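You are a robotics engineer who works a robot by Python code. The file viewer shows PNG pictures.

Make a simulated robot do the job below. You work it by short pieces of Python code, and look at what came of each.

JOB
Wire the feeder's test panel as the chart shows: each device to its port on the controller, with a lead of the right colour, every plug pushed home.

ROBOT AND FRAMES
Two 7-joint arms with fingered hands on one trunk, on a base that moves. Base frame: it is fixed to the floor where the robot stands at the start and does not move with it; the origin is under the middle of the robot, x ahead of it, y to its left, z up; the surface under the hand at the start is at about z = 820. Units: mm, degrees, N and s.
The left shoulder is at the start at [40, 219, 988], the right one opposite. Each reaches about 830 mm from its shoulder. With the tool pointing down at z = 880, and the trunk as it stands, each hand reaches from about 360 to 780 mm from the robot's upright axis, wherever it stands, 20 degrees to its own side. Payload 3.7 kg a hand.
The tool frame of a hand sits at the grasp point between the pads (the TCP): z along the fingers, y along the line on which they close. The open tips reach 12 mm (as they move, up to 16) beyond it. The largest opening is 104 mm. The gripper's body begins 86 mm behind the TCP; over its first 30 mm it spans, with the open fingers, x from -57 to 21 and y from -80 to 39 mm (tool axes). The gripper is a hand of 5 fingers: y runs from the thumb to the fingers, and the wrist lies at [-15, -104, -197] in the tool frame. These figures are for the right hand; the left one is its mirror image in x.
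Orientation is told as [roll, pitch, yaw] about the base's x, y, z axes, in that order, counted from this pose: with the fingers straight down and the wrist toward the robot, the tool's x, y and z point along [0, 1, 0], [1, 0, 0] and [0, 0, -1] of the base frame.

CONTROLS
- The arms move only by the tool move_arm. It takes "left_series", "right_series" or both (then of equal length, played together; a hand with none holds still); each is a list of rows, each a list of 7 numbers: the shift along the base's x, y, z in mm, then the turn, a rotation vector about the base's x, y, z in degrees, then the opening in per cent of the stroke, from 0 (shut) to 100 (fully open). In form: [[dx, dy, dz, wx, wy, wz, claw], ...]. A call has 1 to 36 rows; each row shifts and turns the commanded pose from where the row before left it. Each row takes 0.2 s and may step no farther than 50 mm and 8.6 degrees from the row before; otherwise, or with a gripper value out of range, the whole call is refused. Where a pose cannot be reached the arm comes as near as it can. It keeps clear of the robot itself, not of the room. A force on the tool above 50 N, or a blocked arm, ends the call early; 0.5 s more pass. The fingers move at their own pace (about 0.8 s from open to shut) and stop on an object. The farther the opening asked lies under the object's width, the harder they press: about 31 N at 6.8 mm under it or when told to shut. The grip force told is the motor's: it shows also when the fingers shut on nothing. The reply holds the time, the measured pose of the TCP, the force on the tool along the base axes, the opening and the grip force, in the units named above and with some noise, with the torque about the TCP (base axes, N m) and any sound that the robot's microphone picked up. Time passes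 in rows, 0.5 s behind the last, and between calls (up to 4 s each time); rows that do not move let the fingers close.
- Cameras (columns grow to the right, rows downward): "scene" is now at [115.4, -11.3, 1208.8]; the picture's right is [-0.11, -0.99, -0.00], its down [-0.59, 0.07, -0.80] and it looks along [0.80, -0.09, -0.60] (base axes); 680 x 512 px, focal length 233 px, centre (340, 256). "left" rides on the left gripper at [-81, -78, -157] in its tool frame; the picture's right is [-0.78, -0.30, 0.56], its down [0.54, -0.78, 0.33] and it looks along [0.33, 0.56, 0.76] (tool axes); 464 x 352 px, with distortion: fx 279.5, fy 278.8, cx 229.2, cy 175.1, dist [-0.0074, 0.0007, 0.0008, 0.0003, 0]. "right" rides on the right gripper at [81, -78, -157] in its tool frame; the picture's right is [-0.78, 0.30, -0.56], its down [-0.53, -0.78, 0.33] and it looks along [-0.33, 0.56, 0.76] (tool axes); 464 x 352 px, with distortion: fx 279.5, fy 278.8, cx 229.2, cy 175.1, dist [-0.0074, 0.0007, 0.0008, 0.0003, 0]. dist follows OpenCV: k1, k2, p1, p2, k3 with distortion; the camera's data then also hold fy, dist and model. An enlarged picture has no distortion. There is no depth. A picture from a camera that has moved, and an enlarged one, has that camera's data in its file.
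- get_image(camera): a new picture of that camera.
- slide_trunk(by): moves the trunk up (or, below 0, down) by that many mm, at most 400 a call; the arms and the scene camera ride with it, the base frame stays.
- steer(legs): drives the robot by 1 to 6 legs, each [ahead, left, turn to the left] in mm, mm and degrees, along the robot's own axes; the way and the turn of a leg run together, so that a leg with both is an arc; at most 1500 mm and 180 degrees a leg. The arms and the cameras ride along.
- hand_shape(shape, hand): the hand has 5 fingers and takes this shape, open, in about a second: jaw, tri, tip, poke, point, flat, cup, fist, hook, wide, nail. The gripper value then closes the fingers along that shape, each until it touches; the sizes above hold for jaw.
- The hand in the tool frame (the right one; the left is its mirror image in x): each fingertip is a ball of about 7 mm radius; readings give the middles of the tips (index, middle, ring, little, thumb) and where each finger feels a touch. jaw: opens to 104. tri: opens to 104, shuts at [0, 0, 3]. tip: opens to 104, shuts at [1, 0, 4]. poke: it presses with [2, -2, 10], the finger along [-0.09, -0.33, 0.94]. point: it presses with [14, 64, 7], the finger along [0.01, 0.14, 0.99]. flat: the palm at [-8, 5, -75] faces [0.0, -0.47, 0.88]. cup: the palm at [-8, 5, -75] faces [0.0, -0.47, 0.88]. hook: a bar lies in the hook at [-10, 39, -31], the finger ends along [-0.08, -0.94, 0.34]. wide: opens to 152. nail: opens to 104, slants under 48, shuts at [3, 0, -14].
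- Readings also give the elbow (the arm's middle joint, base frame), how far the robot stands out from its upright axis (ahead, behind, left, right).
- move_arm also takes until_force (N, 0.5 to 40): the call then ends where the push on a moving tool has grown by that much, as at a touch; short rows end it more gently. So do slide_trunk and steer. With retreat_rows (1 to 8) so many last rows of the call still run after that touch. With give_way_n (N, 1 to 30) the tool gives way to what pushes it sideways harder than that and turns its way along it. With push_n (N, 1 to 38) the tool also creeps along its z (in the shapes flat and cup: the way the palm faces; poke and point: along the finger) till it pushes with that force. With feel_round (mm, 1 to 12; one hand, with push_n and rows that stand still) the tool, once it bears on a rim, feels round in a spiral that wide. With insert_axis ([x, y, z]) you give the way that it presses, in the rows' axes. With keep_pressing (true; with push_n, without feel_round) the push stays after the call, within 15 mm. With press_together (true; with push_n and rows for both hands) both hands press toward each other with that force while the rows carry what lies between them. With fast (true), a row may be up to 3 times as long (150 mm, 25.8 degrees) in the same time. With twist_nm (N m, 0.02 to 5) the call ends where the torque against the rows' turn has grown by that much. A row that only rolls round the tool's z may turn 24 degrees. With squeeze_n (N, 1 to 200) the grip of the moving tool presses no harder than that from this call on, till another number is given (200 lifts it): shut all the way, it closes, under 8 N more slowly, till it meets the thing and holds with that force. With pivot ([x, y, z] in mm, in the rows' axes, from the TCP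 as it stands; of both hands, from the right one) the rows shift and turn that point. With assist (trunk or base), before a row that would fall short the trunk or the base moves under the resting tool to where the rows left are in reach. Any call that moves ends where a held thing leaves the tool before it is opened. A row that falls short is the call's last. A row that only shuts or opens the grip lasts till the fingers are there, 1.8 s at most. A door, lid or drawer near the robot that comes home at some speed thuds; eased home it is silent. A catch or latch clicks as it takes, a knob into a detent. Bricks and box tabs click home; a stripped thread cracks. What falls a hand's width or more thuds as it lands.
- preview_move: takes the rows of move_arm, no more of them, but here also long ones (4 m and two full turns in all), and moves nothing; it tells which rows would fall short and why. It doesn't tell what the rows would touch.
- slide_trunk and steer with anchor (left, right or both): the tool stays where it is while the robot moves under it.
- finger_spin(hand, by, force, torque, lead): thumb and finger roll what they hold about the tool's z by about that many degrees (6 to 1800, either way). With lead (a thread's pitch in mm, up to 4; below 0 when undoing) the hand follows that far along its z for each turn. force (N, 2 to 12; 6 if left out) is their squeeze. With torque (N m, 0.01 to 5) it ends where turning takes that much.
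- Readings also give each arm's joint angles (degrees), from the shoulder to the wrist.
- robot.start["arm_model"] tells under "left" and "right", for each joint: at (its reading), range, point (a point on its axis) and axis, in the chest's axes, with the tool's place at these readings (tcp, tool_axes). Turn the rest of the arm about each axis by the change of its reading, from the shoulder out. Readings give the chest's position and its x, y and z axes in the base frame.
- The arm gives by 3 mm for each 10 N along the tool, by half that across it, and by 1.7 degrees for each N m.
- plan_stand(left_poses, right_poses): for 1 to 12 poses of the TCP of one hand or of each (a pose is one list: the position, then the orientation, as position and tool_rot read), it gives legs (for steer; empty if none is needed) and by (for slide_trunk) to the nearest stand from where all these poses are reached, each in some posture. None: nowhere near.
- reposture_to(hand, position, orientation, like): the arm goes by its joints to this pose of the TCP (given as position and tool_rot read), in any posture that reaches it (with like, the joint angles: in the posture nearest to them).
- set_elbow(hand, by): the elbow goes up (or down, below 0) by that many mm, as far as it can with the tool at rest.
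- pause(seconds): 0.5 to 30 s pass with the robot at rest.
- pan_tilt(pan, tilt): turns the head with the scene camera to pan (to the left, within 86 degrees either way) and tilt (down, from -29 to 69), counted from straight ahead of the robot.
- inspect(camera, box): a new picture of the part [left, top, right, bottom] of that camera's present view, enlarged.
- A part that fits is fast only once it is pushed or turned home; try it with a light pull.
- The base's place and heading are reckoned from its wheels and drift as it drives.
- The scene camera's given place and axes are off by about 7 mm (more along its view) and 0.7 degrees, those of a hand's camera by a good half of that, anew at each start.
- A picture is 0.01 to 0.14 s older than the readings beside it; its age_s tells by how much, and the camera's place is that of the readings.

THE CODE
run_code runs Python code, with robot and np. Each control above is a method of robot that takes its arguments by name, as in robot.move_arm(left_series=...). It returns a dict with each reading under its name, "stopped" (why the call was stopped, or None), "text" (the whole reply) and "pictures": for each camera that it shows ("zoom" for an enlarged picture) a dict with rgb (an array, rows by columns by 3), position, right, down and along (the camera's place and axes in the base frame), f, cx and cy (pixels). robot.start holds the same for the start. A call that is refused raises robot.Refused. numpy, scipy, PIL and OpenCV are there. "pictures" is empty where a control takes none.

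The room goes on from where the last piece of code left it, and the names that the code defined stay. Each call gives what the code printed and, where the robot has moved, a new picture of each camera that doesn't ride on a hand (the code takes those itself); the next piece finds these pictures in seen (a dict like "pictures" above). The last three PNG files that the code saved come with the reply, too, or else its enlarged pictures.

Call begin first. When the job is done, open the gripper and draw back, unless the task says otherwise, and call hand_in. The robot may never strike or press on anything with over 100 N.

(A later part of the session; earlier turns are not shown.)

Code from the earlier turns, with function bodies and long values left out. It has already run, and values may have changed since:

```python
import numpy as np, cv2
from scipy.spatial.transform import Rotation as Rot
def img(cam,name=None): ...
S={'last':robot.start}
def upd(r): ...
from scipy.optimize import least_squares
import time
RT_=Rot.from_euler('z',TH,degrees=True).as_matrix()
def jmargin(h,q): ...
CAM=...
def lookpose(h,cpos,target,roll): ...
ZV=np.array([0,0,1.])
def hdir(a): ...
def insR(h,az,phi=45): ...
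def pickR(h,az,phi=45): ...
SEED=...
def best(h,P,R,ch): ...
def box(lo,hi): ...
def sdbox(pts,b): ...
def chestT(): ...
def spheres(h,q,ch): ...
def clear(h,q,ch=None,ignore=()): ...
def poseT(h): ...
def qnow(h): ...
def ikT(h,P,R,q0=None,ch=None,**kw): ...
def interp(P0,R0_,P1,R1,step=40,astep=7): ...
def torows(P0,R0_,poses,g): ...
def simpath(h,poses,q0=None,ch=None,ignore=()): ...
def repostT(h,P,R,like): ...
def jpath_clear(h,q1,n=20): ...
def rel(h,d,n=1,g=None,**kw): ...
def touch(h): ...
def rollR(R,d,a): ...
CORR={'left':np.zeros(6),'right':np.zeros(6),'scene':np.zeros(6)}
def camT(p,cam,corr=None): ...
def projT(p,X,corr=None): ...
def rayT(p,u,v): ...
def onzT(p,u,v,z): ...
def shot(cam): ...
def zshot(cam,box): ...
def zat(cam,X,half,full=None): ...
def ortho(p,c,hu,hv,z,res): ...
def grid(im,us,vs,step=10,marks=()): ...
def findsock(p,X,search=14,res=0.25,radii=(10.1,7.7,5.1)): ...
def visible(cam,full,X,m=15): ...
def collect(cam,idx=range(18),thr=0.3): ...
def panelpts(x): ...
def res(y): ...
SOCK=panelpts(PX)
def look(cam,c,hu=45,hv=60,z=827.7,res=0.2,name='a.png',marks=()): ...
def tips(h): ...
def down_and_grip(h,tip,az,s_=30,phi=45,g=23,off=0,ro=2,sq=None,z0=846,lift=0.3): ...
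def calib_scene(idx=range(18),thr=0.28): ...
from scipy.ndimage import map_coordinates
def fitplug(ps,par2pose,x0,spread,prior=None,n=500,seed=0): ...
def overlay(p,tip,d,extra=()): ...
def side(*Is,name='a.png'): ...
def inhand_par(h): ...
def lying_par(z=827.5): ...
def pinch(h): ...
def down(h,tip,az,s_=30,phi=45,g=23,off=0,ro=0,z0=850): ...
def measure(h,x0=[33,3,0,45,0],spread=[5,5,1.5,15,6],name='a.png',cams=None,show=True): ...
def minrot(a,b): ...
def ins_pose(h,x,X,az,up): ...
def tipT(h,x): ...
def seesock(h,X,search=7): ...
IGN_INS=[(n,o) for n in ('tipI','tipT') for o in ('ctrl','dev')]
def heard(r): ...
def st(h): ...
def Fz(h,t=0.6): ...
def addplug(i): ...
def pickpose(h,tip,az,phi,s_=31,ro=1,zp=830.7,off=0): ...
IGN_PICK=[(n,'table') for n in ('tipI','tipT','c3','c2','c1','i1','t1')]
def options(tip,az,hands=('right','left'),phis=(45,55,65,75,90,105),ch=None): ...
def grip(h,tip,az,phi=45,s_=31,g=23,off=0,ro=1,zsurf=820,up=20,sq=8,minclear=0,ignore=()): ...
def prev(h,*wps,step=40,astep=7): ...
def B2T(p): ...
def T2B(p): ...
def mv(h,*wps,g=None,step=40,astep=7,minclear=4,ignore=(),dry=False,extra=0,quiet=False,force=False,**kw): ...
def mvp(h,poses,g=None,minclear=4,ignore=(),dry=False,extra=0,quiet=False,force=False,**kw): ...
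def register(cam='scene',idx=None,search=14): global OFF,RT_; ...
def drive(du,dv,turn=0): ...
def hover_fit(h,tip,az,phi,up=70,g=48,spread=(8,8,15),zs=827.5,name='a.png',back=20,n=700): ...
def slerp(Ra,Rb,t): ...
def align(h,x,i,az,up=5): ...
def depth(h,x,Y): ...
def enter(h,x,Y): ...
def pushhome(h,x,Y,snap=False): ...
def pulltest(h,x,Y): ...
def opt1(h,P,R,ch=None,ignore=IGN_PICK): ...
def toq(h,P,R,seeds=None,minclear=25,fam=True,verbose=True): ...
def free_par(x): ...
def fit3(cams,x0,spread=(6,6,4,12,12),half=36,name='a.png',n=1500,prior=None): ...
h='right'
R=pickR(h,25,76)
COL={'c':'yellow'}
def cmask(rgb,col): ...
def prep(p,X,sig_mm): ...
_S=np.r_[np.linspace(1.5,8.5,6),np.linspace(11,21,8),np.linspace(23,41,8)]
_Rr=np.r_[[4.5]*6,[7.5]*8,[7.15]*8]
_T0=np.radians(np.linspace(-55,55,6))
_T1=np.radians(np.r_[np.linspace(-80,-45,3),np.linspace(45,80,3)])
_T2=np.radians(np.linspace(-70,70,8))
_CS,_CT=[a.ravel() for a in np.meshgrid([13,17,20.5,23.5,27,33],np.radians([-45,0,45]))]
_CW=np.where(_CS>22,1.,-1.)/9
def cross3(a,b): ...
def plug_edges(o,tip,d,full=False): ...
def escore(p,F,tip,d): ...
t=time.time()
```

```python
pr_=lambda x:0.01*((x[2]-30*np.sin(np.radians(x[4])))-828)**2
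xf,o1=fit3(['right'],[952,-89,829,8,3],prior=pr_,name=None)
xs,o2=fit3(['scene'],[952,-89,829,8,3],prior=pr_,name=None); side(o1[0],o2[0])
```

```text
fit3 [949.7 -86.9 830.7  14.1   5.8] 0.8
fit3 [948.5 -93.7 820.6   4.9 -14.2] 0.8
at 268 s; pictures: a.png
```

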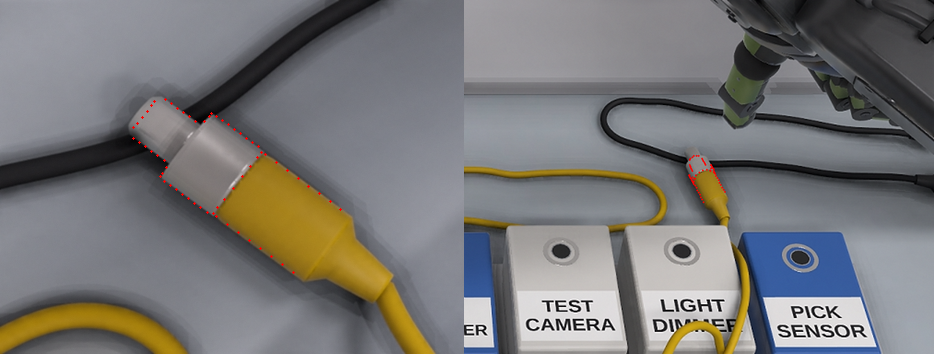

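```python
ok=grip(h,xf[:2],17,phi=76,s_=29)
if ok:
    P=poseT(h)[0]
    mv(h,(P+[-5,0,50],None),(P+[-40,-10,130],None),step=20)
    side(zat('scene',[780,-90,880],170)['rgb'],img('right')['rgb'])
```

```text
sim at grip (8.0, 'c4', 'dev')
down err [ 1.4 -0.6 -2.3] [[-4.9, 20.7, 11.6], None, None, None, None] True
closed [-0.4  0.1 -2.6] w 11.5 [[-0.1, 7.0, 5.2], None, None, None, [-1.1, -9.2, 3.2]]
lifted w 10.4 gf 13.3 [[1.1, 7.0, 2.5], None, None, None, [0.2, -7.0, 3.0]]
sim err 0.0 jm 5 dj 4 (14.4, 'c3', 'dev') [  58   21  -51   82   15 -110  108]
right T [ 880.  -106.2  973.6] F [ 0.7  0.2 -0.2] w 10.4 gf 13.9 q [  58   21  -50   83   14 -111  108] clr (63.5, 'cam', 'wall') []
at 279 s; pictures: scene, a.png
```

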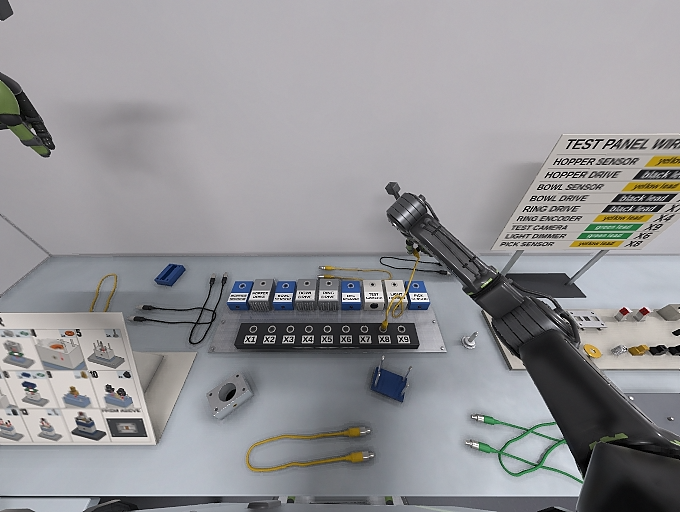

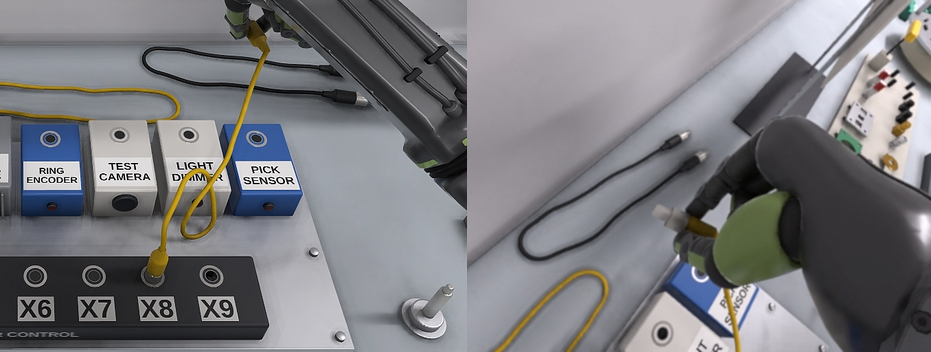

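```python
def place(h,tip,az,phi,s_=29,via=(),zs=820,g=24,rise=60):
    P,R=pickpose(h,tip,az,phi,s_=s_,zp=zs+10.7)
    mv(h,*via,(P+[0,0,50],R),(P+[0,0,14],R),ignore=IGN_PICK,astep=6,step=30,quiet=True)
    r=rel(h,[0,0,-18],n=8,until_force=2); print('placed dz %.1f'%(poseT(h)[0][2]-P[2])); r=rel(h,[0,0,0],g=g); r=rel(h,[0,0,rise],n=3)
print(opt1(h,*pickpose(h,[545,-85],130,45)))
place(h,[540,-85],115,76,via=[([760,-170,960],pickR(h,70,76)),([620,-150,930],pickR(h,115,76))])
r=rel(h,[0,0,0],g=48)
p,im,us,vs=look('scene',[560,-110],hu=50,hv=60,name='b.png',res=0.25)
side(zat('scene',[680,-90,860],170)['rgb'],img('right')['rgb'])
```

```text
[(42, [5, 67, -38, 102, 122, -49, -33], (11.5, 'c3', 'plate'))]
placed dz -2.0
at 291 s; pictures: scene, b.png, a.png
```

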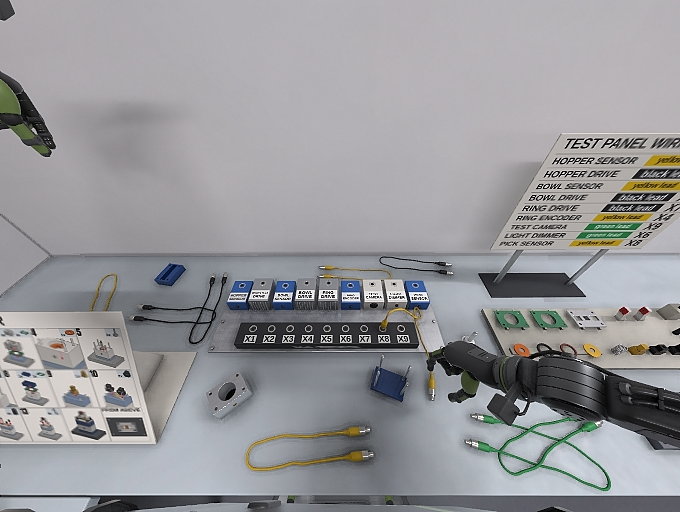

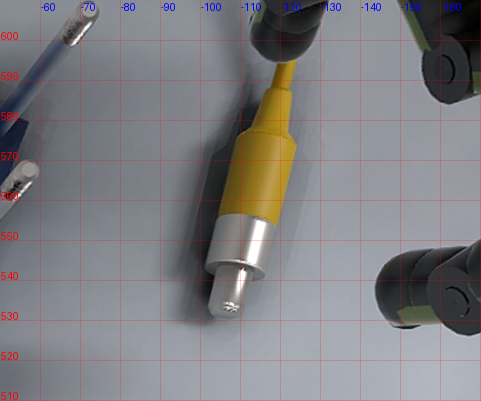

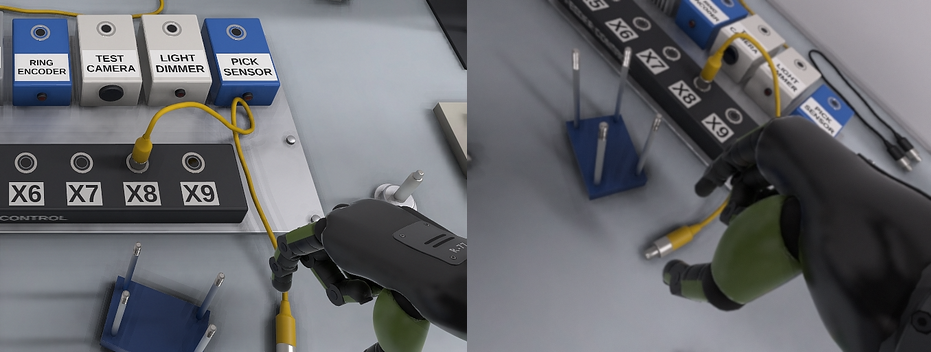

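```python
print([ (phi,opt1('right',*pickpose('right',[533,-106],168,phi,s_=27))) for phi in (45,50,55)])
def armgap(qa,qb,ch=None):
    ch=ch or chestT(); A,ra,na=spheres('left',qa,ch); B,rb,nb=spheres('right',qb,ch)
    D=np.linalg.norm(A[:,None]-B[None],axis=2)-ra[:,None]-rb[None]; i,j=np.unravel_index(np.argmin(D),D.shape); return round(float(D[i,j])),na[i],nb[j]
def obspose(h,cpos,target,roll,off):
    P,R=lookpose(h,np.array(cpos,float),target,roll)
    Rc=R@CAM[h]['R']; Rn=Rot.from_rotvec(Rc[:,1]*np.radians(-off if h=='left' else off)).as_matrix()@R
    return np.array(cpos)-Rn@CAM[h]['p'],Rn
def plan_obs(X,qr=(),azs=(120,135,150),dists=(330,420),els=(28,),h='left',top=3,zmin=980):
    out=[]; ch=chestT(); q00=qnow(h)
    for az in azs:
      for D in dists:
        for el in els:
          c=X+D*(hdir(az)*np.cos(np.radians(el))+ZV*np.sin(np.radians(el)))
          for roll in (-120,-90,-60,-30,0,30,60,90,120):
            for off in (8,25):
                P,R=obspose(h,c,X,roll,off); bestq=None
                for q0 in (q00,SEED[h][0],SEED[h][2]):
                    q,e=ikT(h,P,R,q0,center=0.3,iters=35)
                    if e<1 and jmargin(h,q)>8: bestq=q; break
                if bestq is None: continue
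                cl=clear(h,q); Xs,rs,_=spheres(h,q,ch); over=(Xs[:,0]>640); low=(Xs[:,2]-rs)[over].min() if over.any() else 1200
                gap=min([armgap(*((q,k) if h=='left' else (k,q)))[0] for k in qr] or [200])
                sc=min(cl[0],70)+min(gap,100)+min(low-zmin,0)+min(jmargin(h,q),30)-0.05*np.abs(q-q00).max()-0.03*D+(10 if q[5]<0 else 0)
                out.append((sc,az,D,el,roll,off,P,R,q,cl,gap,low))
    out.sort(key=lambda t:-t[0])
    for o in out[:top]: print(round(o[0]),o[1:6],o[6],np.round(o[8]).astype(int),o[9:11],round(o[11]))
    return out
qi=best('right',SOCK[17]+[0,0,30],insR('right',0),chestT())[0][1]; print(qi)
t=time.time(); ob=plan_obs(SOCK[17],[qi,qnow('right')]); print(time.time()-t)
```

```text
[(45, [(34, [37, 55, -63, 86, 118, -81, -48], (4.8, 'c3', 'plate'))]), (50, [(39, [37, 57, -63, 91, 116, -76, -48], (9.2, 'c3', 'plate'))]), (55, [(43, [37, 60, -64, 96, 114, -72, -48], (14.4, 'c3', 'plate'))])]
[ 38.4  55.  -51.2  94.4  87.5 -33.5 -89.2]
193 (120, 420, 28, 120, 25) [ 739.1   24.3 1056. ] [  91   33 -102  113   73  -15  -66] ((79.6, 'upper', 'sign'), 132) 1035
182 (120, 420, 28, 90, 25) [ 774.6   49.  1049.3] [  99   33 -115  106   68    3  -30] ((106.4, 'fore', 'sign'), 143) 1034
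174 (150, 420, 28, 120, 25) [ 676.8  -43.4 1056. ] [ 80   7 -93 122  16 -72  -1] ((97.5, 'upper', 'sign'), 87) 1045
2.925421714782715
at 291 s; pictures: none, as the robot has not moved
```

```python
def calib_hand(cam,items):
    def res(y):
        out=[]
        for vi,i,z,uv,pk in items:
            o,_=camT(z,cam); out+=list((projT(z,SOCK[i],y)-uv)/z['f']*np.linalg.norm(SOCK[i]-o))
        return np.r_[np.array(out)/0.7,y[:3]/4,y[3:6]/0.4]
    so=least_squares(res,CORR[cam],loss='soft_l1'); CORR[cam]=so.x; print(cam,np.round(so.x,2).tolist(),res(so.x)[:-6].std()*0.7)
S['gleft']=20
CAL=[]; FREE=[i for i in range(18) if i!=7]
def safe_toq(h,P,R,q=None,**kw):
    if q is None:
        o=[]
        for q0 in [qnow(h)]+SEED[h]:
            q,e=ikT(h,P,R,q0,center=0.3)
            if e<1: 
                c=jpath_clear(h,q); o.append((min(jmargin(h,q),30)+min(c[0],60)*0.5+(25 if q[5]<0 else 0)-np.abs(q-qnow(h)).max()*0.03,q))
        o.sort(key=lambda t:-t[0]); q=o[0][1]
    c=jpath_clear(h,q); q0=qnow(h); oth=qnow('right' if h=='left' else 'left')
    gp=min(armgap(*((q0+(q-q0)*t,oth) if h=='left' else (oth,q0+(q-q0)*t))) for t in np.linspace(0,1,12))
    print('toq',np.round(q).astype(int),c,gp)
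    if c[0]<kw.get('minclear',35) or gp[0]<40: raise RuntimeError('not run')
    return repostT(h,np.array(P,float),R,q)
safe_toq('left',[740,300,1200],pickR('left',-90,60)); collect('left',FREE)
mv('left',([740,230,1080],pickR('left',-120,60))); collect('left',FREE)
safe_toq('left',ob[0][6],ob[0][7],ob[0][8]); collect('left',FREE)
calib_hand('left',CAL)
side(img('left')['rgb'],zat('left',SOCK[17]+[0,0,15],40)['rgb'])
```

```text
toq [ 74  60 -40 116  83 -82  61] (91.8, 'upper', 'sign') (318, 'upper', 'upper')
left T [ 740.1  300.5 1202. ] F [-1.1 -0.1  0.8] w 22.5 gf 0.0 q [ 76  61 -43 116  85 -80  61] clr (101.9, 'upper', 'sign') []
[(1, [-4.7, 1.7], 0.66), (2, [-4.6, 1.6], 0.68), (3, [-4.3, 1.6], 0.7), (4, [-4.1, 1.5], 0.73), (5, [-3.9, 1.5], 0.76), (6, [-3.7, 1.6], 0.75), (9, [-12.9, 13.2], 0.01), (10, [14.1, -13.3], 0.08), (11, [-2.3, 8.8], 0.1), (12, [-4.1, 2.4], 0.43), (13, [-3.8, 2.4], 0.47), (14, [-3.6, 2.5], 0.65), (15, [-3.3, 2.5], 0.44), (16, [-3.2, 2.7], 0.37), (17, [-2.9, 2.9], 0.66)]
sim err 0.0 jm 29 dj 7 (37.2, 'fore', 'sign') [ 62  52 -48 107  91 -68  27]
left T [ 742.3  230.5 1077.9] F [-0.6  0.7 -0.5] w 22.5 gf 0.0 q [ 61  52 -47 107  91 -68  27] clr (36.0, 'fore', 'sign') []
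[(2, [-4.1, 3.8], 0.67), (3, [-3.8, 3.7], 0.69), (4, [-3.6, 3.7], 0.73), (5, [-3.5, 3.7], 0.77), (6, [-3.2, 3.7], 0.75), (8, [-2.8, 3.8], 0.52), (10, [-4.1, 4.5], 0.38), (11, [-0.2, 11.2], 0.02), (12, [-3.5, 4.5], 0.37), (13, [-3.3, 4.6], 0.27), (14, [-3.1, 4.6], 0.63), (15, [-2.8, 4.7], 0.5), (16, [-2.5, 4.9], 0.47), (17, [-2.2, 5.1], 0.66)]
toq [  91   33 -102  113   73  -15  -66] (28.1, 'upper', 'sign') (168, 'i2', 'i3')
Traceback (most recent call last):
  File "code67", line 26, in <module>
    safe_toq('left',ob[0][6],ob[0][7],ob[0][8]); collect('left',FREE)
    ~~~~~~~~^^^^^^^^^^^^^^^^^^^^^^^^^^^^^^^^^^^
  File "code67", line 22, in safe_toq
    if c[0]<kw.get('minclear',35) or gp[0]<40: raise RuntimeError('not run')
                                               ^^^^^^^^^^^^^^^^^^^^^^^^^^^^^
RuntimeError: not run
at 296 s; pictures: scene, 681_zoom.png, 682_zoom.png, 683_zoom.png
```

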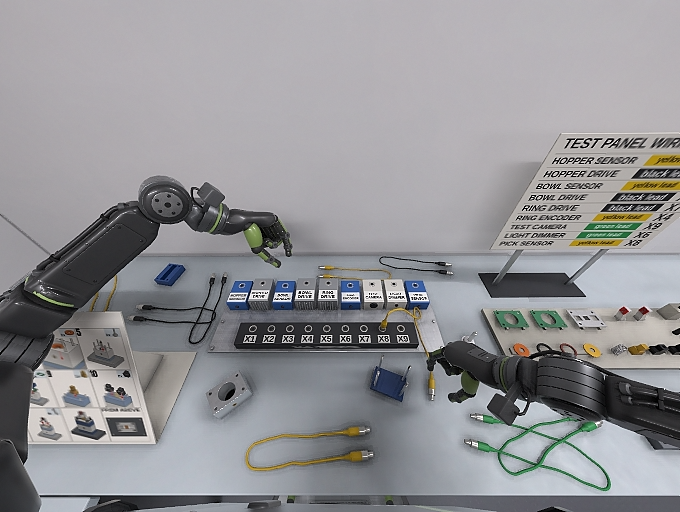

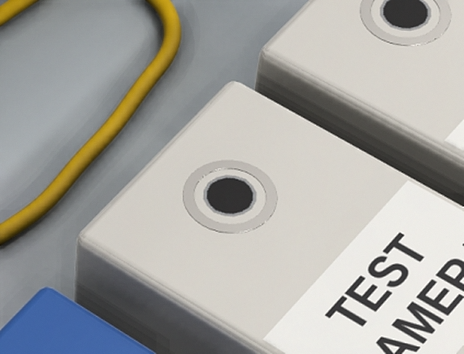

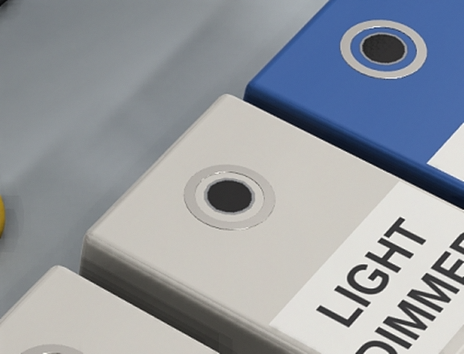

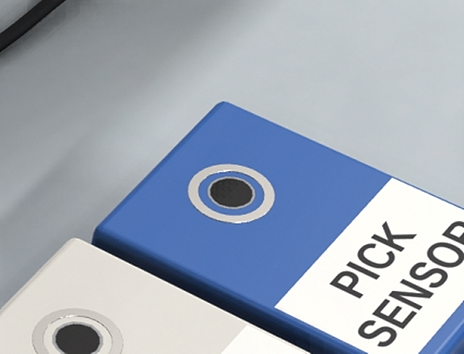

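```python
r=upd(robot.set_elbow(hand='left',by=70)); st('left')
safe_toq('left',ob[0][6],ob[0][7],ob[0][8]); collect('left',FREE)
calib_hand('left',CAL)
side(img('left')['rgb'],zat('left',SOCK[17]+[0,0,15],40)['rgb'])
```

```text
left T [ 740.2  230.3 1079.2] F [-0.5  0.6  0. ] w 22.5 gf 0.1 q [ 86  58 -79 107 104 -53  25] clr (84.7, 'fore', 'sign') []
toq [  91   33 -102  113   73  -15  -66] (67.8, 'upper', 'sign') (163, 'i2', 'i3')
left T [ 740.1   24.  1056. ] F [ 0.4  0.6 -0.6] w 22.5 gf 0.0 q [  91   34 -100  113   75  -16  -67] clr (74.6, 'upper', 'sign') []
[(8, [1.1, 5.9], 0.47), (15, [-0.6, 7.4], 0.48), (16, [0.0, 7.8], 0.6), (17, [0.7, 7.8], 0.51)]
left [-4.53, -2.4, 6.06, 0.1, 0.67, 0.01] 1.0320383958957928
at 300 s; pictures: scene, a.png
```

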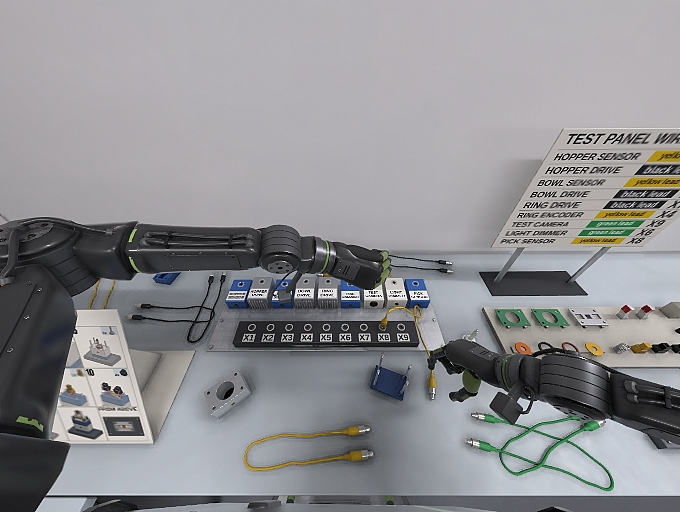

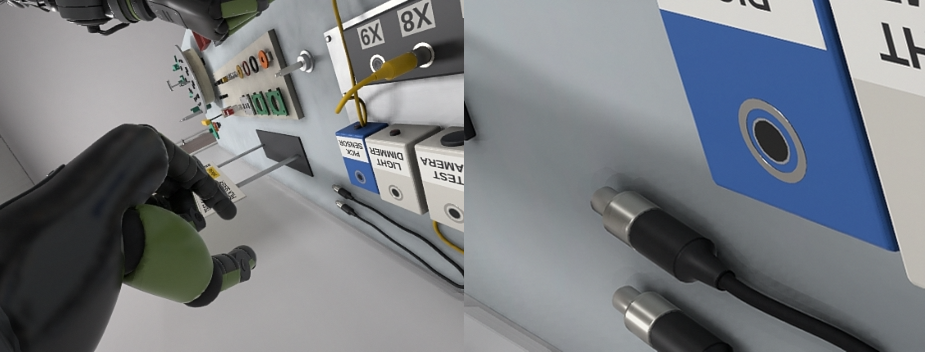

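```python
def camT(p,cam,corr=None):
    c=CORR[cam] if corr is None else corr
    Rc=RT_.T@np.array([p['right'],p['down'],p['along']]).T; o=B2T(p['position'])
    return o+Rc@c[:3]+p.get('shift',0), Rc@Rot.from_rotvec(c[3:],degrees=True).as_matrix()
h='right'
mv(h,([560,-130,940],pickR(h,160,50)))
xl,sc,ov=hover_fit(h,[533,-106],168,48,back=10)
if sc>0.6:
    ok=grip(h,xl[:2],xl[2],phi=48,s_=27)
    r=rel(h,[0,0,25],n=2); x,o=measure(h,[30,4,0,50,0],name=None); side(ov,o[0])
```

```text
sim err 0.2 jm 6 dj 22 (45.1, 'i1', 'post3') [ 30  69 -43 106 122 -80 -34]
right T [ 561.6 -127.2  938.6] F [ 0.9 -0.4  0.2] w 48.9 gf 0.1 q [ 30  68 -43 106 121 -79 -34] clr (51.8, 'tipI', 'post3') []
lying [ 534.7 -105.4  168.3] 0.49
at 304 s; pictures: scene, a.png
```

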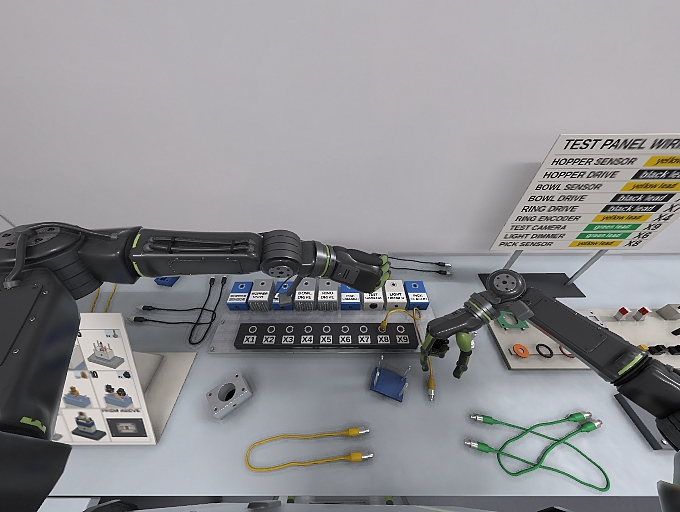

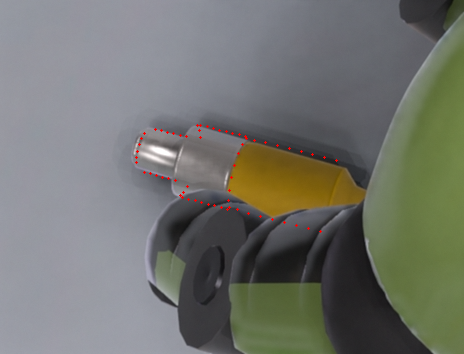

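```python
def hover_fit(h,tip,az,phi,up=70,g=48,spread=(8,8,15),zs=827.5,name='a.png',back=15,n=700):
    P,R=pickpose(h,tip,az,phi,zp=zs+3); 
    mv(h,(P+[0,0,up]-hdir(az)*back-R[:,1]*[1,1,0]*18,R),g=g,extra=2,quiet=True)
    c=np.array([tip[0],tip[1],zs])-hdir(az)*22; p=zat(h,c,38)
    xl,sc=fitplug([p],lying_par(zs),[tip[0],tip[1],az],spread,n=n); print('lying',xl,round(sc,2))
    ov=overlay(p,*lying_par(zs)(xl))
    if name: side(ov,name=name)
    return xl,sc,ov
ok=grip(h,xl[:2],xl[2],phi=48,s_=27)
r=rel(h,[0,0,25],n=2); x,o=measure(h,[30,4,0,50,0],name=None)
X=SOCK[17]; az=0; P,R=ins_pose(h,x,X,az,25); Pc,Rc=poseT(h)
wp=[([590,-140,930],None),([720,-160,990],slerp(Rc,R,0.7)),(P+[0,0,25],R),(P,R)]
mv(h,*wp,step=25,astep=5,dry=True); side(o[0])
```

```text
sim at grip (6.2, 'c3', 'plate')
down err [-1.   0.  -0.5] [[-5.3, 18.7, 11.0], None, None, None, None] True
closed [-0.4  1.1 -0.5] w 5.3 [[0.0, 8.4, 5.2], None, None, None, [1.2, -7.6, 3.4]]
lifted w 4.3 gf 13.7 [[1.3, 7.1, 5.1], None, None, None, [0.4, -7.0, 4.1]]
inhand [29.7  4.6 -0.1 50.6 -6.4] 0.32 w 4.3 gf 13.6
sim err 0.0 jm 21 dj 6 (30.8, 'tipT', 'dev') [ 24  51 -32  97  91 -36 -99]
every row is in reach
at 313 s; pictures: scene, a.png
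```

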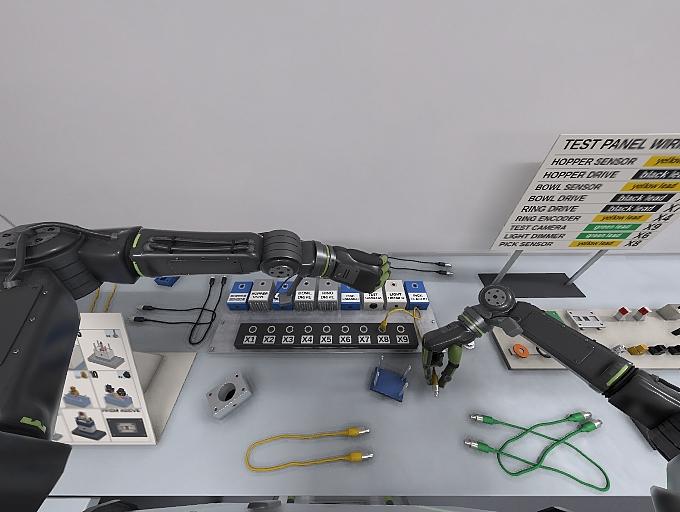

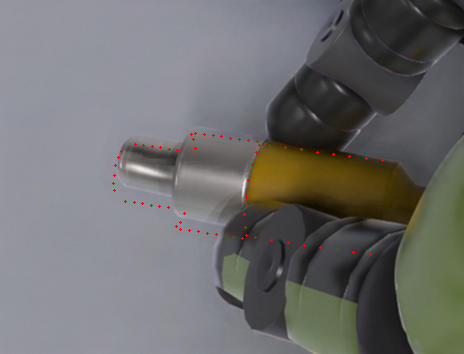

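```python
print(tips(h))
def gapcheck(h,poses):
    q=qnow(h); oth=qnow('right' if h=='left' else 'left'); w=(1e9,)
    for P,R in poses:
        q,e=ikT(h,P,R,q,margin=1); g_=armgap(*((q,oth) if h=='left' else (oth,q)))
        if g_[0]<w[0]: w=g_
    return w
_mvp=mvp
def mvp(h,poses,*a,**kw):
    g_=gapcheck(h,poses[::2]+poses[-1:])
    if g_[0]<25: raise RuntimeError('not run: arms near each other %s'%(g_,))
    return _mvp(h,poses,*a,**kw)
mv(h,*wp,step=25,astep=5,extra=3)
def tool2x(h,tip,d):
    P,R=poseT(h); t=R.T@(tip-P); dd=R.T@d; sx=1 if h=='right' else -1
    ph=np.arctan2(sx*dd[0],dd[2]); ps=np.arcsin(dd[1]); e=np.array([-sx*np.cos(ph),0,np.sin(ph)])
    return np.r_[np.linalg.solve(np.array([dd,e,[0,1,0]]).T,t),np.degrees([ph,ps])]
def vert_par(x):
    d=np.array([np.tan(np.radians(x[3])),np.tan(np.radians(x[4])),-1]); return np.array(x[:3]),d/np.linalg.norm(d)
SHIFT={}
def twoview(h,x,i,cams=('right','left'),spread=(4,4,3,8,8),name='a.png',n=500,lock=True):
    X=SOCK[i]; t0,d0=tipT(h,x); ps=[]; info=[]
    for c in cams:
        p=zat(c,[X,t0-d0*25],16)
        p['shift']=SHIFT.get((c,i),np.zeros(3)).copy()
        if lock:
            Y,pk,_=findsock(p,X,search=9 if (c,i) not in SHIFT else 6)
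            if pk>0.22:
                o,_=camT(p,c); v=(Y-o)/np.linalg.norm(Y-o); dl=X-Y; p['shift']=p['shift']+dl-v*(dl@v); SHIFT[(c,i)]=p['shift'].copy()
            info.append((c,round(pk,2),np.round(p['shift'],1).tolist()))
        ps.append(p)
    sh=SHIFT.get((h,i),np.zeros(3)); x0=np.r_[t0+sh,np.degrees(np.arctan2(d0[:2],-d0[2]))]
    y,sc=fitplug(ps,vert_par,x0,spread,n=n,prior=lambda y:0.0008*np.sum((y[:3]-x0[:3])**2)+0.00005*np.sum((y[3:]-x0[3:])**2))
    t,d=vert_par(y); ring=[X+[10*np.cos(a),10*np.sin(a),0] for a in np.arange(0,6.28,.4)]+[X,[t[0],t[1],X[2]]]
    ov=[overlay(p,t,d,extra=ring) for p in ps]
    if name: side(*ov,name=name)
    xn=tool2x(h,t-sh,d); print(info,'\n  tip-sock',t-X,'tilt',y[3:],'sc %.2f'%(sc/len(ps)),'x',xn)
    return xn,t-X,d,ov
x,e,d,ov=twoview(h,x,17)
```

```text
(array([ 0.9, 10.9,  5.8]), array([ -0.2, -11.4,   4.4]))
sim err 0.0 jm 21 dj 6 (30.8, 'tipT', 'dev') [ 24  51 -32  97  91 -36 -99]
right T [ 830.4 -124.2  921.4] F [ 0.1  0.1 -0.7] w 4.3 gf 13.6 q [ 24  52 -32  98  90 -35 -97] clr (32.5, 'tipT', 'dev') []
[('right', 0.55, [-0.1, 0.7, 0.6]), ('left', 0.48, [-0.1, -1.7, 2.6])] 
  tip-sock [ 1.9  2.6 27. ] tilt [2.5 4.2] sc 0.33 x [28.9  4.5 -1.7 48.2 -2.2]
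at 319 s; pictures: scene, a.png
```

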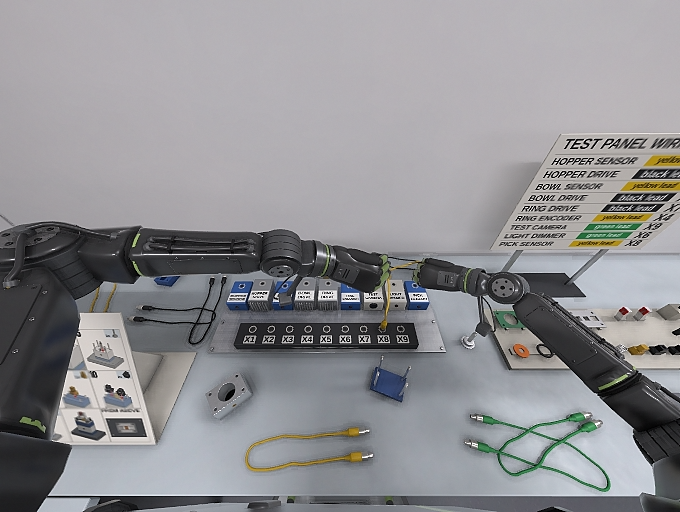

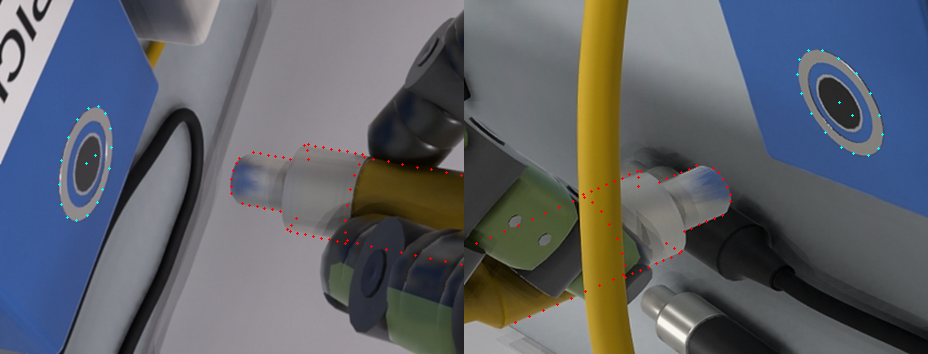

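```python
def step_to(h,x,e,d,up,rot=1.0):
    P,R=poseT(h); t=tipT(h,x)[0]; Q=slerp(np.eye(3),minrot(d,-ZV),rot)
    tn=t+np.array([-e[0],-e[1],up-e[2]]); Pn=tn+Q@(P-t)
    return mv(h,(Pn,Q@R),step=8,astep=3,extra=2,quiet=True,ignore=IGN_INS,minclear=1,force=True)
step_to(h,x,e,d,5); x,e,d,o1=twoview(h,x,17,spread=(2,2,2,4,4),name=None)
step_to(h,x,e,d,2.5,rot=0.6); x,e,d,o2=twoview(h,x,17,spread=(1.5,1.5,1.5,3,3),name=None); side(*o1,name='a.png'); side(*o2,name='b.png')
```

```text
[('right', 0.53, [0.4, -0.8, 0.2]), ('left', 0.46, [-0.2, -1.7, 2.5])] 
  tip-sock [-0.1 -0.3  4.2] tilt [0.3 1.1] sc 0.26 x [27.6  3.3 -0.2 47.8 -1. ]
[('right', 0.47, [-0.1, 0.1, -0.1]), ('left', 0.44, [-0.2, -1.7, 2.4])] 
  tip-sock [ 0.2 -0.6  2.7] tilt [1.1 0.6] sc 0.27 x [29.3  4.2 -1.1 46.9 -1. ]
at 321 s; pictures: scene, a.png, b.png
```

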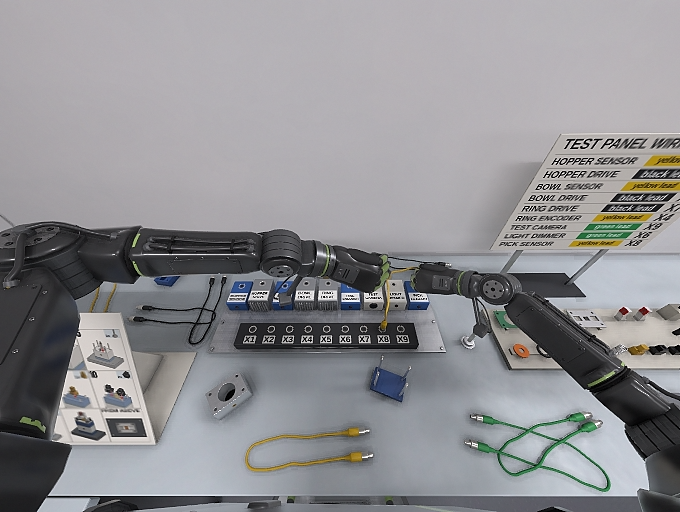

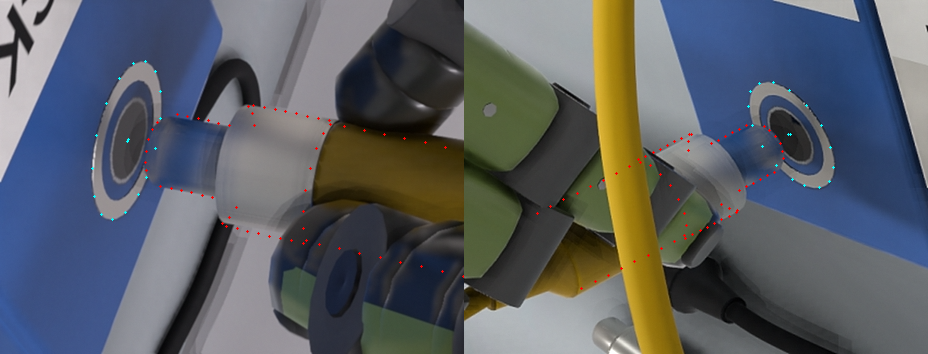

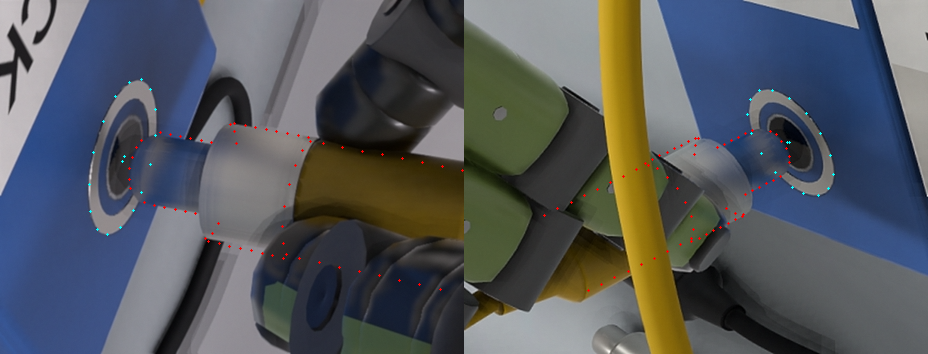

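```python
z0=poseT(h)[0][2]+0; e0=e.copy()
rel(h,[-e[0],-e[1],0],n=1)
r=rel(h,[0,0,-(e[2]+8)],n=8,until_force=4); print(r['stopped'],heard(r),'depth',z0-poseT(h)[0][2]-e0[2],r[h+'_wrist_force'])
def pair(i,name='a.png',cams=('right','left'),save=True):
    ims=[zat(c,[SOCK[i],SOCK[i]+[0,0,25]],16)['rgb'] for c in cams]
    if save: side(*ims,name=name)
    return ims
pair(17);
```

```text
stopped in row 8 (right hand): the force on the tool changed by as much as was asked; the commanded pose now lies on the row's line, as far along as the tool got [] depth 3.7245799258909074 [0.9, 0.8, 1.4]
at 324 s; pictures: scene, a.png
```

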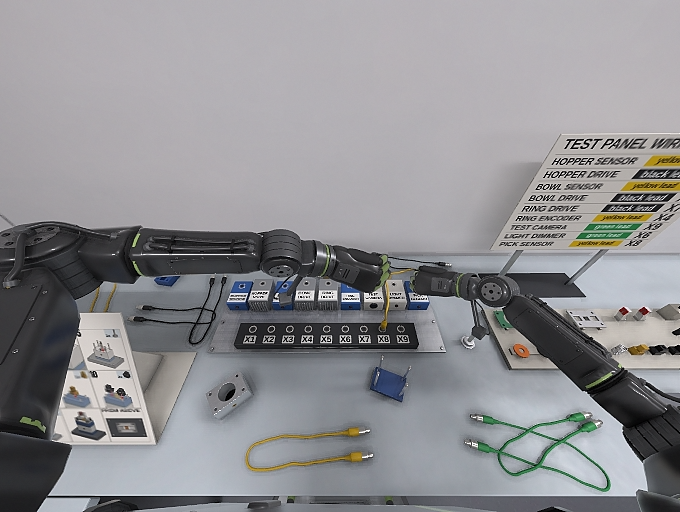

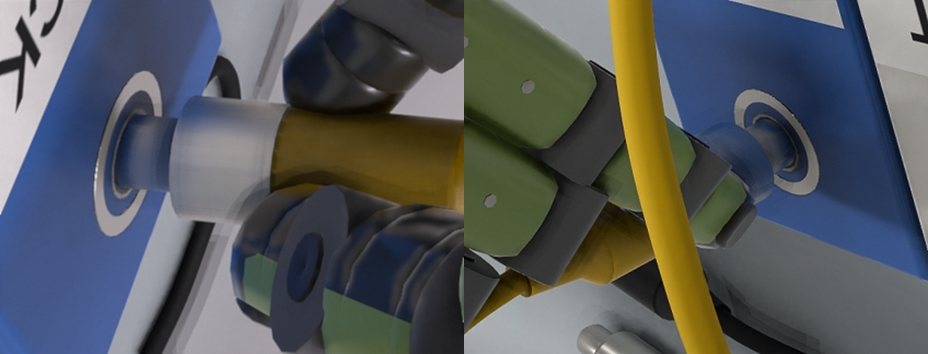

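```python
def pushhome(h,zref):
    snap=False
    for k in range(8):
        F=Fz(h,0.5); dep=zref-poseT(h)[0][2]
        if F[2]>22 or dep>15: break
        lat=np.clip(F[:2]*0.15,-0.5,0.5)*(np.abs(F[:2])>2)
        r=rel(h,[lat[0],lat[1],-4],n=4,until_force=float(max(2,25-F[2]))); snap=any('snap' in s_ for s_ in heard(r))
        print('  push depth %.1f'%(zref-poseT(h)[0][2]),'F',RT_.T@r[h+'_wrist_force'],heard(r),'w',r[h+'_grip_width'],r[h+'_gripper_force'], '' if not r['stopped'] else r['stopped'][25:70])
        if snap or (r['stopped'] and 'left the tool' in r['stopped']): break
    return snap
zref=z0-e0[2]
snap=pushhome(h,zref); pair(17);
```

```text
push depth 7.5 F [-0.5  0.   0.8] [] w 0.1 27.6 and): the held thing left the tool; the comma
at 327 s; pictures: scene, a.png
```

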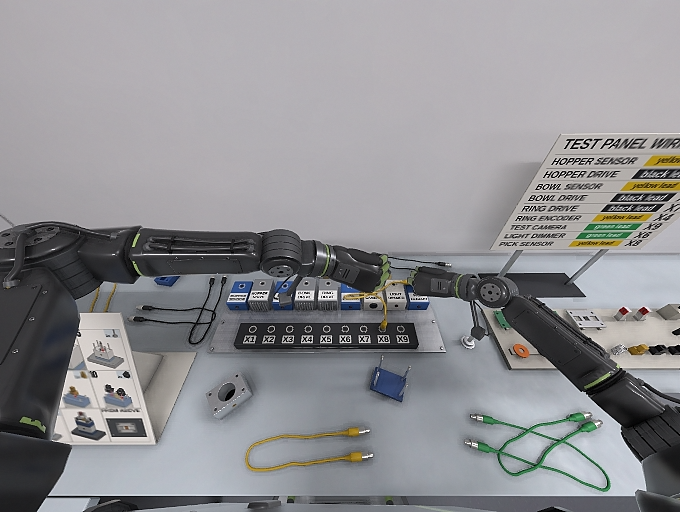

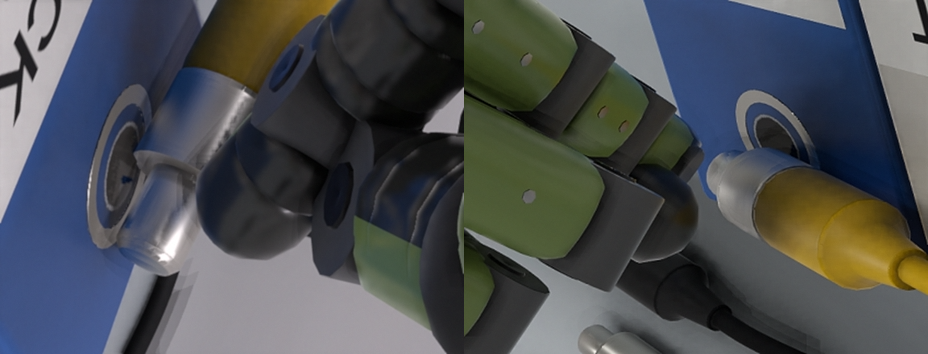

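```python
P=poseT(h)[0]
mv(h,(P+[0,0,25],None),(P+[-60,-60,90],None),g=5,ignore=IGN_INS,step=15)
side(zat('scene',[770,-90,870],130)['rgb'],zat('left',[800,-90,880],100)['rgb'])
```

```text
sim err 0.0 jm 33 dj 3 (24.1, 't1', 'dev') [ 17  72 -24 111  99 -36 -93]
right T [ 768.2 -184.1  977.8] F [-0.5 -0.3 -0.9] w 6.4 gf 0.1 q [ 16  72 -24 112  98 -36 -93] clr (91.8, 'tipI', 'dev') []
at 329 s; pictures: scene, a.png
```

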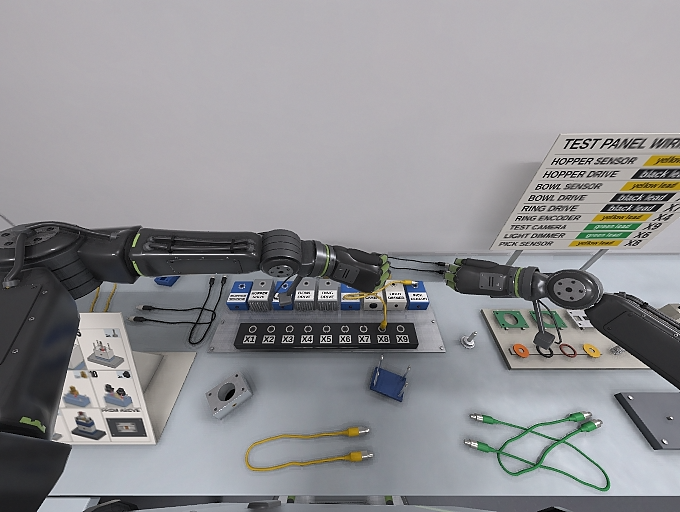

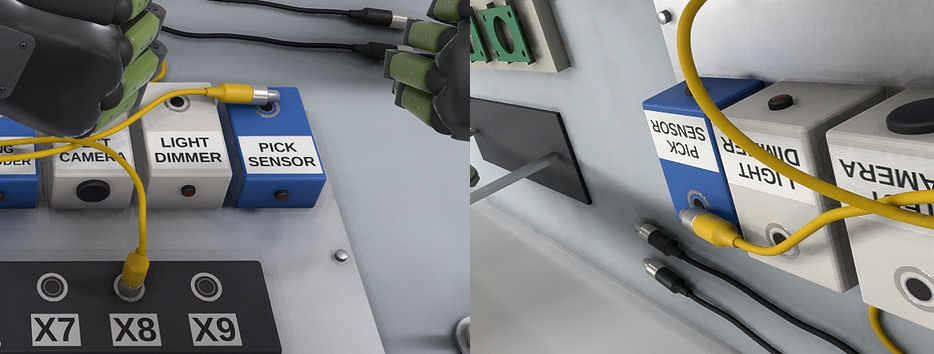

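```python
COL['c']='green'
p,im,us,vs=look('scene',[470,-200],hu=50,hv=70,name='b.png',res=0.25)
for tp in ([492,-178],[448,-150]): print(opt1('right',*pickpose('right',tp,85,45)))
```

```text
[(28, [7, 96, -85, 116, -116, -34, -134], (20.9, 'c4', 'table'))]
[(23, [24, 96, -110, 121, -111, -37, -147], (20.9, 'c4', 'table'))]
at 329 s; pictures: b.png
```

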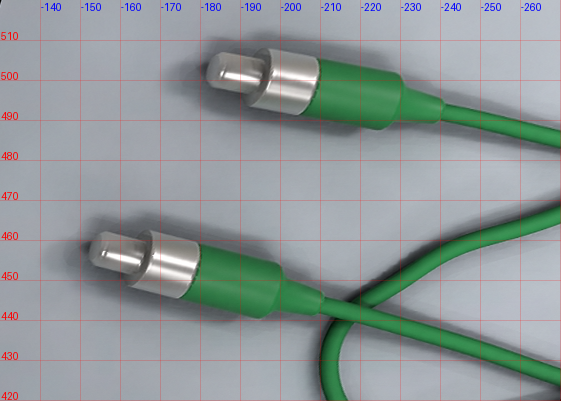

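```python
drive(-120,0); 
register(idx=[0,1,2,3,4,9,11])
h='right'; safe_toq(h,[500,-230,980],pickR(h,85,45))
xl,sc,ov=hover_fit(h,[503,-182],83,45)
```

```text
clear [(76.2, 'upper', 'sign'), (91.8, 'tipI', 'dev')]
None [] chest [ 156.7  103.9 1222.8]
register n 4 shift [1.2 0.3] rot -0.00 res 0.05
toq [  82  107 -108  121  134  -23   -8] (97.0, 'tipT', 'spindle') (136, 'tipI', 'i2')
right T [ 500.8 -228.8  980.3] F [-0.5  0.9 -0.2] w 6.4 gf 0.0 q [  75  108 -101  122  137  -22   -9] clr (152.9, 'c3', 'tray') []
lying [ 503.7 -181.9   79.1] 0.68
at 337 s; pictures: scene, a.png
```

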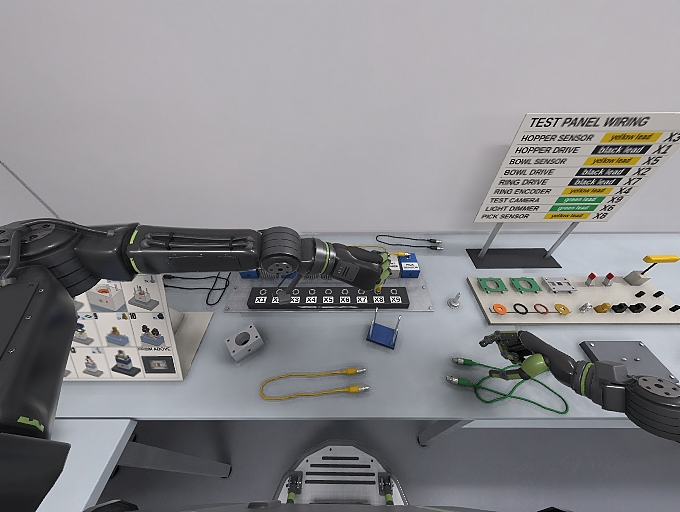

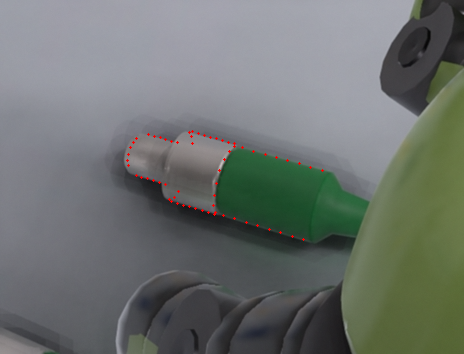

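```python
def avg(h,n=3):
    W=[];Tp=[];Tc=[]
    for k in range(n):
        r=upd(robot.pause(seconds=0.5)); W.append(r[h+'_grip_width']); Tp.append(np.array(tips(h))); t=touch(h)
        if t and t[0] is not None and t[4] is not None: Tc.append([t[0],t[4]])
    return 'w %.1f gf %.1f tips %s touch %s'%(np.mean(W),r[h+'_gripper_force'],np.round(np.mean(Tp,0),1).tolist(),np.round(np.mean(Tc,0),1).tolist() if Tc else None)
def todown(h,tip,az,phi=45,s_=29,g=21,off=0,ro=1,zsurf=820,up=20,ignore=(),minclear=0):
    P,R=pickpose(h,tip,az,phi,s_,ro,zp=zsurf+10.7,off=off); cur=poseT(h)[0]; ig=IGN_PICK+list(ignore)
    mv(h,([P[0],P[1],max(cur[2],P[2]+up)],R),(P+ZV*up,R),g=g,quiet=True,ignore=ig,step=25,extra=2,minclear=minclear)
    e=P-poseT(h)[0]; rel(h,[e[0],e[1],-(up-8)],n=3); e=P-poseT(h)[0]
    r=rel(h,[e[0]*0.7,e[1]*0.7,-14],n=7,until_force=2.5); e=poseT(h)[0]-P; print('down err',e,touch(h),bool(r['stopped']),'F',Fz(h,0.5))
    return P,e
def putback(h):
    rel(h,[0,0,-14],n=7,until_force=2); rel(h,[0,0,0],g=21); rel(h,[0,0,20],n=2)
ims=[]
for mode in ('free','press','free'):
    P,e=todown(h,xl[:2],xl[2])
    if mode=='free':
        for k in range(4):
            if not touch(h) or all(t is None for t in touch(h)): break
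            rel(h,[0,0,0.5])
        print('z',poseT(h)[0][2]-P[2])
        r=rel(h,[0,0,0],g=0,n=5,squeeze_n=5)
    else: r=rel(h,[0,0,0],g=0,n=5,squeeze_n=5,push_n=2,insert_axis=[0,0,-1])
    print(mode,'closed',poseT(h)[0][2]-P[2],avg(h,2))
    rel(h,[0,0,10],n=2); print('  lifted',avg(h,2)); rel(h,[0,0,0],n=3,squeeze_n=30); print('  sq30',avg(h))
    x,o=measure(h,[31,4,0,46,0],name=None); ims+=o
    putback(h)
side(*ims)
```

```text
Traceback (most recent call last):
  File "code78", line 10, in todown
    mv(h,([P[0],P[1],max(cur[2],P[2]+up)],R),(P+ZV*up,R),g=g,quiet=True,ignore=ig,step=25,extra=2,minclear=minclear)
    ~~^^^^^^^^^^^^^^^^^^^^^^^^^^^^^^^^^^^^^^^^^^^^^^^^^^^^^^^^^^^^^^^^^^^^^^^^^^^^^^^^^^^^^^^^^^^^^^^^^^^^^^^^^^^^^^
  File "code48", line 10, in mv
    return mvp(h,poses,g,minclear,ignore,dry,extra,quiet,force,**kw)
  File "code71", line 13, in mvp
    return _mvp(h,poses,*a,**kw)
  File "code48", line 19, in mvp
    if sim['clear'][0]<minclear or (not force and (sim['err']>2 or sim['jm']<2 or sim['dj']>50)): raise RuntimeError('not run: '+ss)
                                                                                                  ^^^^^^^^^^^^^^^^^^^^^^^^^^^^^^^^^^
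RuntimeError: not run: sim err 17.2 jm 1 dj 15 (54.5, 'c4', 'table') [ 100   96 -146  116  163   -3  -41]
at 337 s; pictures: none, as the robot has not moved
```

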